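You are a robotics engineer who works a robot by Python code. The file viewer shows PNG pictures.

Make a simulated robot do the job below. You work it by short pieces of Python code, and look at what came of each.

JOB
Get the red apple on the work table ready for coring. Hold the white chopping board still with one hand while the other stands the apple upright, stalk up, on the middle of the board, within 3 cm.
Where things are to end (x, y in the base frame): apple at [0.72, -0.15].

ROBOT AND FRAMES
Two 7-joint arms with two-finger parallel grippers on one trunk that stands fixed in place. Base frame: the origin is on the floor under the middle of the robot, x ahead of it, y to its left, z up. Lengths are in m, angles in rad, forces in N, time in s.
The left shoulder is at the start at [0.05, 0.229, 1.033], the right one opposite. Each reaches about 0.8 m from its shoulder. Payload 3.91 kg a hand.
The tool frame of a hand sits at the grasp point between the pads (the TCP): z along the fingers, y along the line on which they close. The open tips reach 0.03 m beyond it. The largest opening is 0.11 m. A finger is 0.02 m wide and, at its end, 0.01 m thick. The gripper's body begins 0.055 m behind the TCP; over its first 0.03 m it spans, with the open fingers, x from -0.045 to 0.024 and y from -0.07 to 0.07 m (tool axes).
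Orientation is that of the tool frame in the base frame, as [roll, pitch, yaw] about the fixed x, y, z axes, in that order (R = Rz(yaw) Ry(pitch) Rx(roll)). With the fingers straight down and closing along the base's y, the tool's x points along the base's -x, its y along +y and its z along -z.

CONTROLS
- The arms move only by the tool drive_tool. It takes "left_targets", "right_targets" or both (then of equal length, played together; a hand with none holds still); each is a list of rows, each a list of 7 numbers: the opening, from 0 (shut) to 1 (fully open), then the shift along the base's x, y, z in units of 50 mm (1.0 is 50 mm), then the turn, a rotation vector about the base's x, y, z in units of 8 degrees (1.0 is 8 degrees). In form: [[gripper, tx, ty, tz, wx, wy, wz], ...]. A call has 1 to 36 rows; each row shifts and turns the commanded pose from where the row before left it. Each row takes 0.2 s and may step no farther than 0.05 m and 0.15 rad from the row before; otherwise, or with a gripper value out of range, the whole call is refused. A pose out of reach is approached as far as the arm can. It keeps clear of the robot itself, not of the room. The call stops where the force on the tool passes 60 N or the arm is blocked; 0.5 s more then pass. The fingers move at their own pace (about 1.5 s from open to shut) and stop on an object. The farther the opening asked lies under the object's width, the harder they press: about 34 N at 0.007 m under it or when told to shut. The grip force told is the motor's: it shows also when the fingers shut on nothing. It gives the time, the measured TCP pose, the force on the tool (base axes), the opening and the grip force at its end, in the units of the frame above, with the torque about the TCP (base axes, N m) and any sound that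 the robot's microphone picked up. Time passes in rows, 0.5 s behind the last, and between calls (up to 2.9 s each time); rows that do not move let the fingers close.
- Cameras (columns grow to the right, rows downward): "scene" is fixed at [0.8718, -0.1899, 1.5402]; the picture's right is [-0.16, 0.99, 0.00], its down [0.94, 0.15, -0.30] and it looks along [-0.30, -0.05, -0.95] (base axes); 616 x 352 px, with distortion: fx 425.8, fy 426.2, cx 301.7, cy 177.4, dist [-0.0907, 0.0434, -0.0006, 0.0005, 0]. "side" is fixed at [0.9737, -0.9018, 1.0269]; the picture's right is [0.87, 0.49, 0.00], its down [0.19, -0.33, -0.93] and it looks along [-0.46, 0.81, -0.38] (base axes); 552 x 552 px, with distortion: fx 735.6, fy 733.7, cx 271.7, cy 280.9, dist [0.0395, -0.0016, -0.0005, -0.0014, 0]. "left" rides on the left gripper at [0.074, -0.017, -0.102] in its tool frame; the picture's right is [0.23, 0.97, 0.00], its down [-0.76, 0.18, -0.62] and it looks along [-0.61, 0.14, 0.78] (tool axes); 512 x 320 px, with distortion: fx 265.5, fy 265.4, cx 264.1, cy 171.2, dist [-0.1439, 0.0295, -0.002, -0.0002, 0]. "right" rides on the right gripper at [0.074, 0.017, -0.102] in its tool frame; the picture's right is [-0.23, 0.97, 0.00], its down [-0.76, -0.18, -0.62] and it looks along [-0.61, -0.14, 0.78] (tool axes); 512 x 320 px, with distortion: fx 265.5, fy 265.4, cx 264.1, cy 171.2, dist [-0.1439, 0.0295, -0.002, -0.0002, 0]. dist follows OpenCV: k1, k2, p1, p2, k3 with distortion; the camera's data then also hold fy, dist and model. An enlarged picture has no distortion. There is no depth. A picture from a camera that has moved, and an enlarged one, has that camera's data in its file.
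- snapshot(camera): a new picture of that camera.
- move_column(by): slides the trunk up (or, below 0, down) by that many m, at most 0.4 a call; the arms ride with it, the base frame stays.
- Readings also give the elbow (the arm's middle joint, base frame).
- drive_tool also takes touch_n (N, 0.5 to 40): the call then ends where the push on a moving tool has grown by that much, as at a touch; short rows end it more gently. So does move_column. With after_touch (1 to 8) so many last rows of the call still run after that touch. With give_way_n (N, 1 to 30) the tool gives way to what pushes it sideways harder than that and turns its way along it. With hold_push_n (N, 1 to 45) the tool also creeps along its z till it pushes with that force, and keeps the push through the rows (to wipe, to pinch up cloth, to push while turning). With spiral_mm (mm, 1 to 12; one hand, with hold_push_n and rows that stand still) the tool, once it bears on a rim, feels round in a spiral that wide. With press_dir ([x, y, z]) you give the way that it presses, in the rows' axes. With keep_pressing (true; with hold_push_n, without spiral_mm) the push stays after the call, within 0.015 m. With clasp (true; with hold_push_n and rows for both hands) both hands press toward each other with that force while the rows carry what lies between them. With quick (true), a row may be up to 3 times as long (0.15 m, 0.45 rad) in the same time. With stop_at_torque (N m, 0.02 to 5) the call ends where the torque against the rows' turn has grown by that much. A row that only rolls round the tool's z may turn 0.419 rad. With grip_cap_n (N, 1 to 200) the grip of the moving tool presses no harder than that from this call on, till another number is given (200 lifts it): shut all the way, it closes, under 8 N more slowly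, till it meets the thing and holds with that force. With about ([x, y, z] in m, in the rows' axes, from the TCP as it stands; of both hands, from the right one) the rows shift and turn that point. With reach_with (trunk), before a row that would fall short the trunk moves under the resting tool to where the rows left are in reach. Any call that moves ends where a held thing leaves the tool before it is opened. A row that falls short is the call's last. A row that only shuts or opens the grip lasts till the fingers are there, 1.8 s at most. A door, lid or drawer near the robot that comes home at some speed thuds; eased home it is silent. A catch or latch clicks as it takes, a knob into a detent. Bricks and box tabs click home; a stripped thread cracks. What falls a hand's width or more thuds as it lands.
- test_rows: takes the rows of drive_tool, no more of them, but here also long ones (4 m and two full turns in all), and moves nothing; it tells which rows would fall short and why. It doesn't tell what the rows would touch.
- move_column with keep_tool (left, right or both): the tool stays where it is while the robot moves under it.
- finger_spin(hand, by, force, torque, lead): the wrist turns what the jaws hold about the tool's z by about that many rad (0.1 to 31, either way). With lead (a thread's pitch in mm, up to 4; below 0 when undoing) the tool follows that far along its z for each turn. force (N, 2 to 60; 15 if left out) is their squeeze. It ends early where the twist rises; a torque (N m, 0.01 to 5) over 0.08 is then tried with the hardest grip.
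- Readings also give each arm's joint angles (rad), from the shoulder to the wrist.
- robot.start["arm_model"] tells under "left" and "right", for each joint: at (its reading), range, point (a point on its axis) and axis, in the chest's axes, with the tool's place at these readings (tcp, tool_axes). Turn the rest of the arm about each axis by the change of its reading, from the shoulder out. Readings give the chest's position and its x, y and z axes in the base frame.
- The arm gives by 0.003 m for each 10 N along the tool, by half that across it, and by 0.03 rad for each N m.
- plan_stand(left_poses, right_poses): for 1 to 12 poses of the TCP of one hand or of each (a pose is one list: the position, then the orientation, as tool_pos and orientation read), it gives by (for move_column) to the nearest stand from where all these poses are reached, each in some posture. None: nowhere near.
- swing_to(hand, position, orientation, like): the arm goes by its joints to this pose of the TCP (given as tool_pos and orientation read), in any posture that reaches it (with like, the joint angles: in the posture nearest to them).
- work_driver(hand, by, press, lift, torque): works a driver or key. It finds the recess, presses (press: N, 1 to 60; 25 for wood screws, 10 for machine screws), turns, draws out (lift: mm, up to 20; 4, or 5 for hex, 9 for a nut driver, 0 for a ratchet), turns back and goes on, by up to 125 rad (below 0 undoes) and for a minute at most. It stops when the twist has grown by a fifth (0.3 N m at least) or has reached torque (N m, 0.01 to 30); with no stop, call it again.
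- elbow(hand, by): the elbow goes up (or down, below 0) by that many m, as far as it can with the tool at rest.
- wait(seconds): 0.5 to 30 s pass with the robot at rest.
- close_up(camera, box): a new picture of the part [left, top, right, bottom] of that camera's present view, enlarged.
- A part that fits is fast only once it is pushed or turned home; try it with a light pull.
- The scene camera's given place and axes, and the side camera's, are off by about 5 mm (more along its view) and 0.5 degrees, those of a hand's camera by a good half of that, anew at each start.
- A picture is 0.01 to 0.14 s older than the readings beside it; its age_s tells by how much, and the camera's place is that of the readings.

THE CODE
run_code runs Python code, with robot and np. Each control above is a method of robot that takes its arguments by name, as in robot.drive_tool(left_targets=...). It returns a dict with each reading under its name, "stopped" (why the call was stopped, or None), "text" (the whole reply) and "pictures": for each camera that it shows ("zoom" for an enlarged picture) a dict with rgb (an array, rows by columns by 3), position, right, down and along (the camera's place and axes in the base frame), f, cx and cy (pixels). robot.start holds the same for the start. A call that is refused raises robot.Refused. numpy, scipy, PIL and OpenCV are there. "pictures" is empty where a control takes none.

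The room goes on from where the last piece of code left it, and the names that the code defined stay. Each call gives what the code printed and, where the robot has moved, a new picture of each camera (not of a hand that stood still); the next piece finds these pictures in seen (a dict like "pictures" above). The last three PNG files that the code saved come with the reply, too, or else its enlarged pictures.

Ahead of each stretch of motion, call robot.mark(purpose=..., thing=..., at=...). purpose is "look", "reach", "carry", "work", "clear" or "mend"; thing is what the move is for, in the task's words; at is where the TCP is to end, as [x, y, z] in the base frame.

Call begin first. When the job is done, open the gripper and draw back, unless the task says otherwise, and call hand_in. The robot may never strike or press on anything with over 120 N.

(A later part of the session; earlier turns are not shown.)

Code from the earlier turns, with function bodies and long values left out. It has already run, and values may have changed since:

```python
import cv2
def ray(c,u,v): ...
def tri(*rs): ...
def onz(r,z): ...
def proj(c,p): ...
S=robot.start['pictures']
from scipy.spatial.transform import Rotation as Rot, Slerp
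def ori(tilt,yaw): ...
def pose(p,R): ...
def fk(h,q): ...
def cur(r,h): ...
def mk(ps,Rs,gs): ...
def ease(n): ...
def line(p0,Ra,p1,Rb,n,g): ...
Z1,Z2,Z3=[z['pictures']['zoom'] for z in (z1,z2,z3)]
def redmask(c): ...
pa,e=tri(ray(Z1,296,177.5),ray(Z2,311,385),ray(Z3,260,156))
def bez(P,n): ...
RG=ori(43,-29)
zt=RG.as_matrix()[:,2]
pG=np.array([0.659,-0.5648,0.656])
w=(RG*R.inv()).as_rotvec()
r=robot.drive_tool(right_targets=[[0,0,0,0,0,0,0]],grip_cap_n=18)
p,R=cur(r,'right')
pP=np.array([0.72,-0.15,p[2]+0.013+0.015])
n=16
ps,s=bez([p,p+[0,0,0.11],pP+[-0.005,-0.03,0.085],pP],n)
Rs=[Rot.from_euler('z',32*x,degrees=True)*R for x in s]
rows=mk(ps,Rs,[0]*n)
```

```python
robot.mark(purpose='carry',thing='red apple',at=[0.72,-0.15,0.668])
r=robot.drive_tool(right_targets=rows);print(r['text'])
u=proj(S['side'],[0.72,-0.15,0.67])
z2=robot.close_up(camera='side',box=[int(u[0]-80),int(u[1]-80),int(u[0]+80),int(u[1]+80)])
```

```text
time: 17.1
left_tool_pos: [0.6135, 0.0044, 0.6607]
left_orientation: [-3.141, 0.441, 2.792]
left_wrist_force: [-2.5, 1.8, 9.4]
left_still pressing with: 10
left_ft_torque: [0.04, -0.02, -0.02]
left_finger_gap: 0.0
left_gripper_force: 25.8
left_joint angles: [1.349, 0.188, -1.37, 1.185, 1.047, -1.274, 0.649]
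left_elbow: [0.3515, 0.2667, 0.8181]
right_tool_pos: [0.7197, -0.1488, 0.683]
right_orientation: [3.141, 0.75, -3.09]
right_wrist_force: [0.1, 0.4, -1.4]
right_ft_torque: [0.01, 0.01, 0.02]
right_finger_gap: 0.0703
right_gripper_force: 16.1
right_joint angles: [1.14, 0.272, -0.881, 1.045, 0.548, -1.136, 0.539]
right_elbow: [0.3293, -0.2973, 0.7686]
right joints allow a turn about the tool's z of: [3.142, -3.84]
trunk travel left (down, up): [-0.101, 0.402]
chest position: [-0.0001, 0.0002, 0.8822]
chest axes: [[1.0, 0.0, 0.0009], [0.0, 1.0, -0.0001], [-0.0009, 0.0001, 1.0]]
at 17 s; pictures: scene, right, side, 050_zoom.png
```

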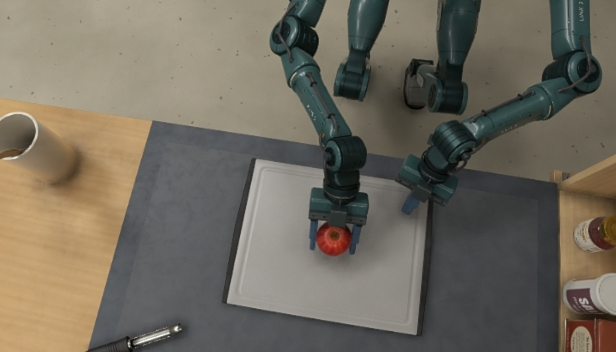

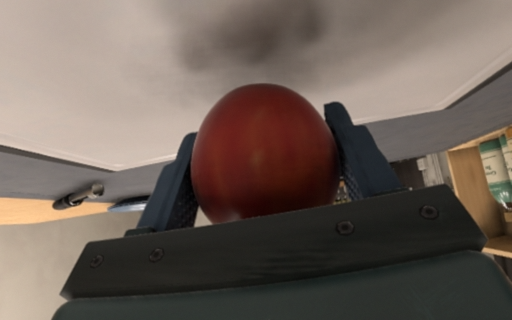

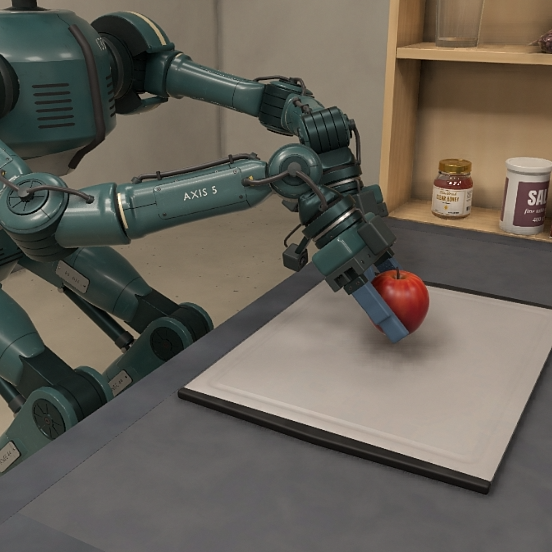

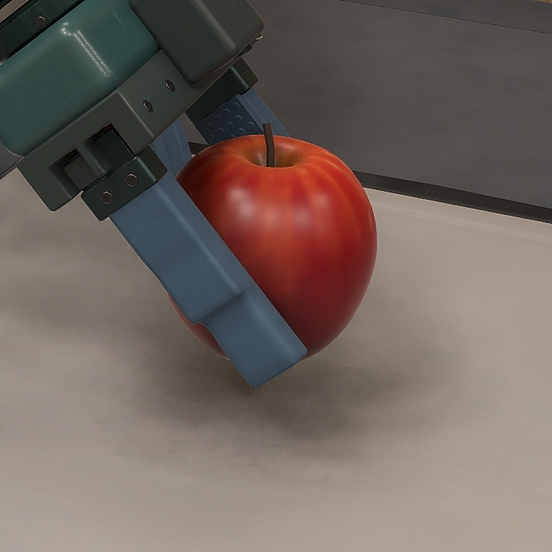

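```python
r=robot.drive_tool(right_targets=[[0,0,0,-0.07,0,0,0]]*2+[[0,0,0,-0.03,0,0,0]]*12,touch_n=2.5);print(r['text'])
z2=robot.close_up(camera='side',box=[int(u[0]-80),int(u[1]-80),int(u[0]+80),int(u[1]+80)])
```

```text
time: 20.2
left_tool_pos: [0.6135, 0.0044, 0.6607]
left_orientation: [-3.141, 0.441, 2.792]
left_wrist_force: [-1.8, 2.4, 9.8]
left_still pressing with: 10
left_ft_torque: [0.03, 0.03, -0.01]
left_finger_gap: 0.0
left_gripper_force: 26.6
left_joint angles: [1.349, 0.188, -1.37, 1.185, 1.047, -1.274, 0.649]
left_elbow: [0.3515, 0.2667, 0.8181]
right_tool_pos: [0.7185, -0.1502, 0.6634]
right_orientation: [-3.141, 0.748, -3.091]
right_wrist_force: [-0.1, -0.3, -1.6]
right_ft_torque: [-0.01, 0.01, 0.01]
right_finger_gap: 0.0703
right_gripper_force: 16.1
right_joint angles: [1.11, 0.267, -0.887, 1.03, 0.531, -1.1, 0.543]
right_elbow: [0.3279, -0.2986, 0.7617]
right joints allow a turn about the tool's z of: [3.142, -3.84]
trunk travel left (down, up): [-0.102, 0.401]
chest position: [-0.0002, 0.0001, 0.8822]
chest axes: [[1.0, 0.0, 0.0009], [0.0, 1.0, -0.0001], [-0.0009, 0.0001, 1.0]]
stopped in row 13 (right hand): the force on the tool changed by as much as was asked; the commanded pose now lies on the row's line, as far along as the tool got
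at 20 s; pictures: scene, right, side, 053_zoom.png
```

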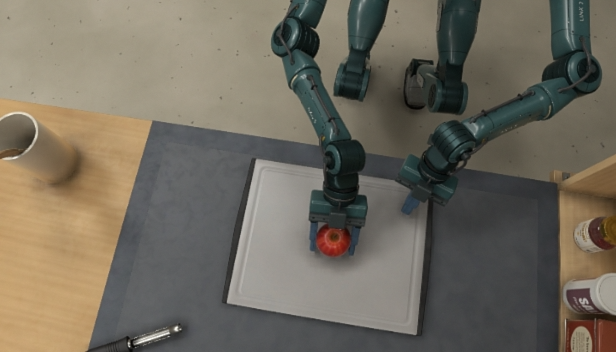

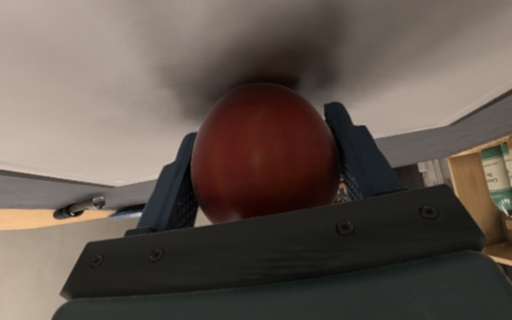

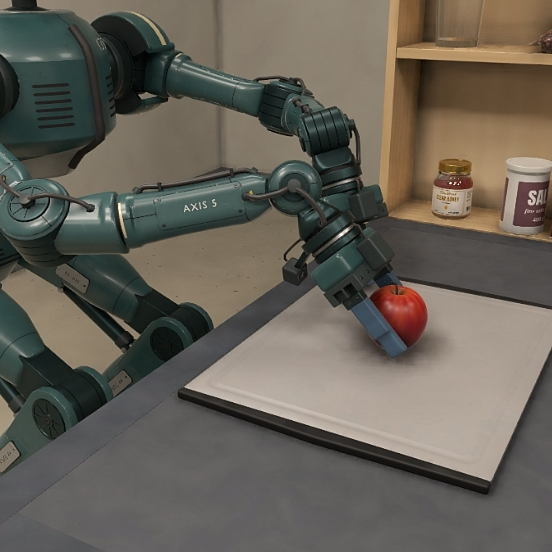

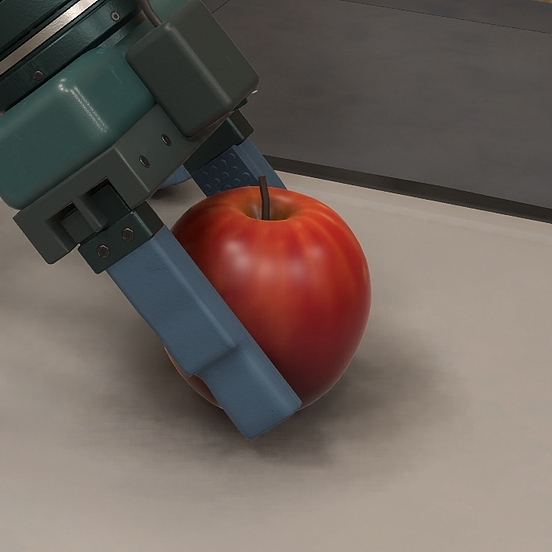

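```python
r=robot.drive_tool(right_targets=[[0,0,0,-0.016,0,0,0]]);print(r['right_tool_pos'],r['right_wrist_force'])
p,R=cur(r,'right')
pOut=p-0.13*R.as_matrix()[:,2]+[-0.03,-0.03,0.03]
robot.mark(purpose='clear',thing='red apple',at=pOut.tolist())
r=robot.drive_tool(right_targets=[[1,0,0,0,0,0,0]]);print(r['text'])
z2=robot.close_up(camera='side',box=[int(u[0]-80),int(u[1]-80),int(u[0]+80),int(u[1]+80)])
```

```text
[0.7195, -0.1497, 0.6644] [-1.2, -0.5, -0.9]
time: 21.5
left_tool_pos: [0.6135, 0.0044, 0.6607]
left_orientation: [-3.141, 0.441, 2.792]
left_wrist_force: [-1.7, 1.2, 10.1]
left_mean force: [-1.37, 1.52, 9.52]
left_still pressing with: 10
left_ft_torque: [0.05, 0.0, -0.03]
left_finger_gap: 0.0
left_gripper_force: 26.1
left_joint angles: [1.349, 0.188, -1.37, 1.185, 1.047, -1.274, 0.649]
left_elbow: [0.3513, 0.2672, 0.8184]
right_tool_pos: [0.7183, -0.1502, 0.6626]
right_orientation: [3.138, 0.753, -3.091]
right_wrist_force: [-0.8, 0.3, -0.1]
right_mean force: [0.04, -0.2, 0.13]
right_ft_torque: [0.02, 0.02, -0.03]
right_finger_gap: 0.1099
right_gripper_force: 0.0
right_joint angles: [1.108, 0.267, -0.887, 1.028, 0.529, -1.094, 0.545]
right_elbow: [0.3261, -0.2951, 0.76]
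right joints allow a turn about the tool's z of: [3.142, -3.84]
trunk travel left (down, up): [-0.102, 0.401]
chest position: [-0.0002, 0.0002, 0.8822]
chest axes: [[1.0, 0.0, 0.0011], [0.0, 1.0, -0.0001], [-0.0011, 0.0001, 1.0]]
at 22 s; pictures: scene, right, side, 057_zoom.png
```

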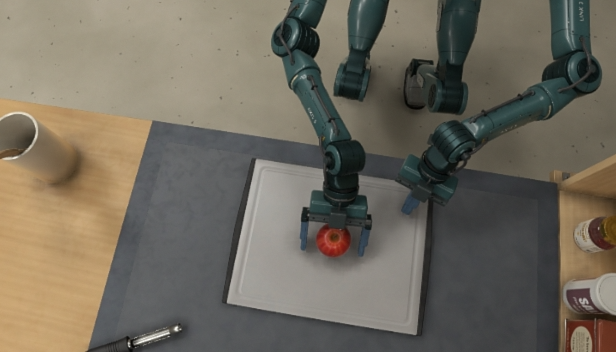

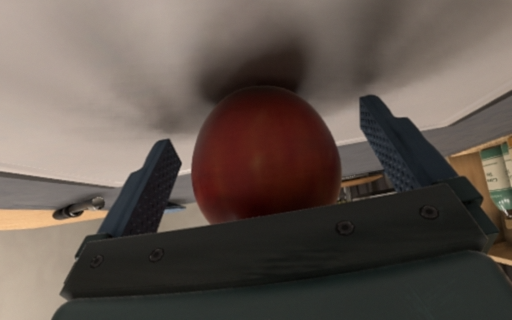

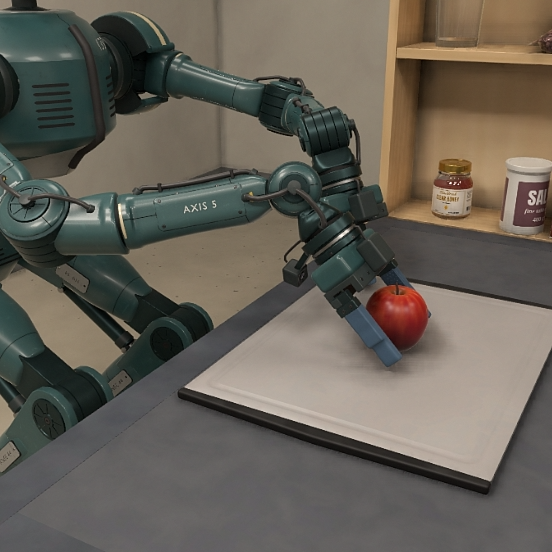

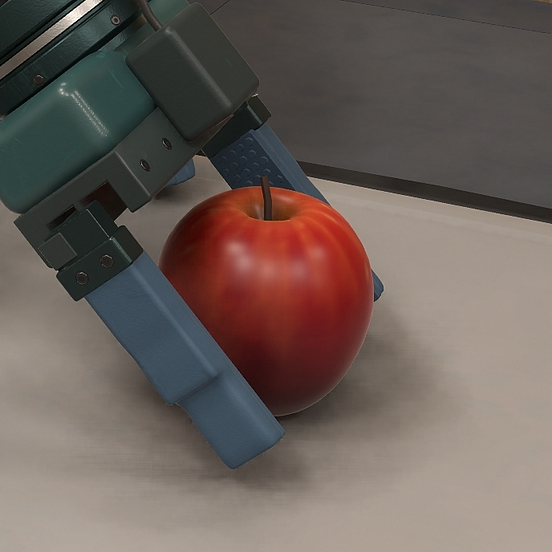

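```python
p,R=cur(r,'right');zt=R.as_matrix()[:,2]
pOut=np.array([0.585,-0.22,0.785])
n=11
ps,s=bez([p,p-0.08*zt,p-0.13*zt,pOut],n)
Rrows=mk(ps,[R]*(n+1),[1]*n)
pl,Rl=cur(r,'left')
plOut=pl+[-0.05,0.04,0.11]
pls,s=bez([pl,pl+[0,0,0.04],pl+[-0.02,0.02,0.08],plOut],8)
Lrows=[[0,0,0,0,0,0,0]]*3+mk(pls,[Rl]*9,[0,0,0,1,1,1,1,1])
t=robot.test_rows(left_targets=Lrows,right_targets=Rrows)['text'];print(t)
if 'every row' in t:
    robot.mark(purpose='clear',thing='red apple and white chopping board',at=pOut.tolist())
    r=robot.drive_tool(left_targets=Lrows,right_targets=Rrows);print(r['text'])
z1=robot.close_up(camera='scene',box=[298,208,368,273])
z2=robot.close_up(camera='side',box=[335,250,465,380])
z3=robot.close_up(camera='scene',box=[200,140,460,345])
Z1,Z2=[z['pictures']['zoom'] for z in (z1,z2)]
cs=[]
for c in (Z1,Z2):
    x,y,w_,h_=cv2.boundingRect(redmask(c));cs.append(ray(c,x+w_/2,y+h_/2))
print(tri(*cs))
Zb=z3['pictures']['zoom']
print('board middle',np.mean([onz(ray(Zb,*q),0.624) for q in((175,31),(483,79),(464,335),(123,276))],0))
```

```text
every row is in reach
time: 24.2
left_tool_pos: [0.5629, 0.0441, 0.7643]
left_orientation: [3.137, 0.436, 2.793]
left_wrist_force: [-0.1, -1.1, 0.2]
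left_ft_torque: [-0.05, 0.01, 0.02]
left_finger_gap: 0.1098
left_gripper_force: 0.0
left_joint angles: [1.482, 0.377, -1.276, 1.529, 1.168, -1.513, 0.749]
left_elbow: [0.3431, 0.3244, 0.8625]
right_tool_pos: [0.5868, -0.2196, 0.7843]
right_orientation: [3.138, 0.753, -3.091]
right_wrist_force: [-0.5, -0.6, -0.3]
right_ft_torque: [0.04, 0.02, -0.02]
right_finger_gap: 0.1099
right_gripper_force: 0.1
right_joint angles: [1.049, 0.668, -0.717, 1.806, 0.721, -1.559, 0.667]
right_elbow: [0.274, -0.4121, 0.7709]
left joints allow a turn about the tool's z of: [3.84, -2.793]
right joints allow a turn about the tool's z of: [3.316, -4.014]
trunk travel left (down, up): [-0.102, 0.401]
chest position: [0.0004, 0.0001, 0.8822]
chest axes: [[1.0, 0.0, 0.0], [0.0, 1.0, 0.0], [0.0, 0.0, 1.0]]
(array([ 0.7177, -0.1475,  0.6608]), [np.float64(0.002517819717036667), np.float64(0.0025178197170365934)])
board middle [ 0.7201 -0.147   0.624 ]
at 24 s; pictures: scene, right, left, side, 061_zoom.png, 062_zoom.png, 063_zoom.png
```

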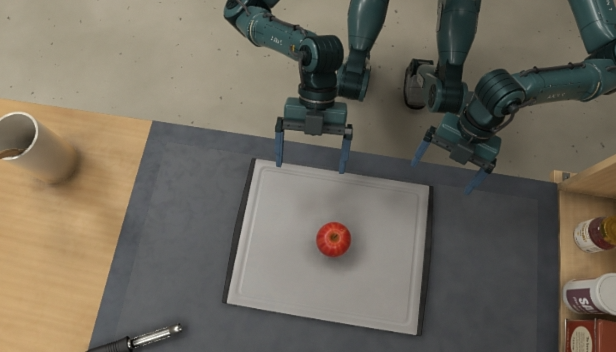

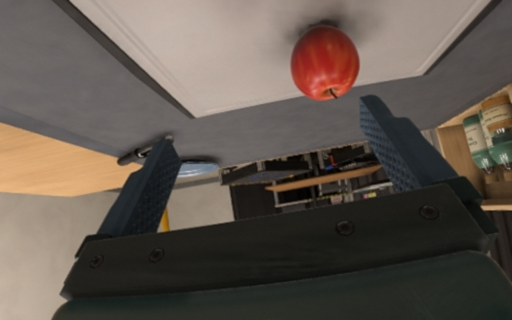

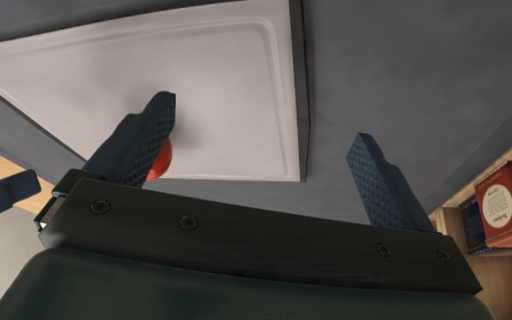

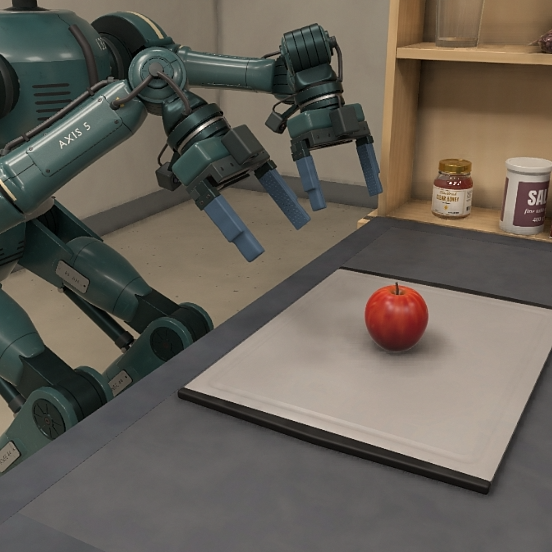

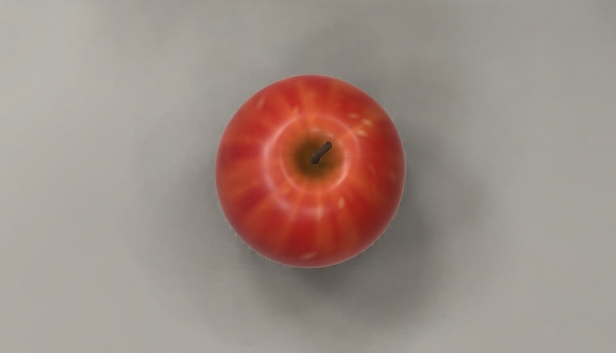

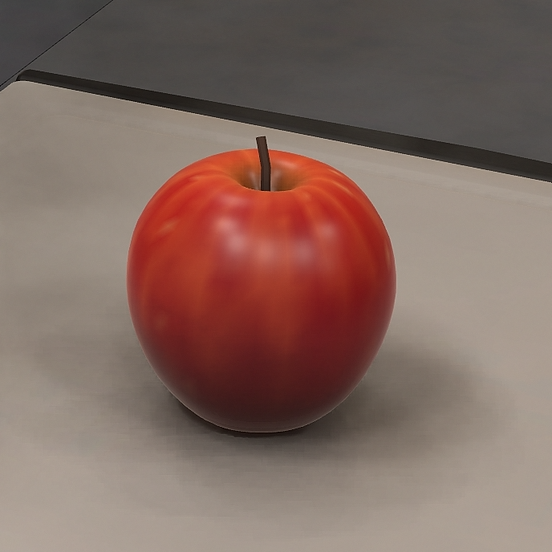

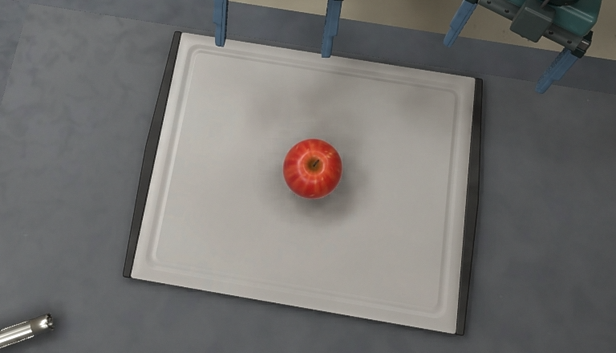

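Request:
hand_in()

```text
Handed in.
```

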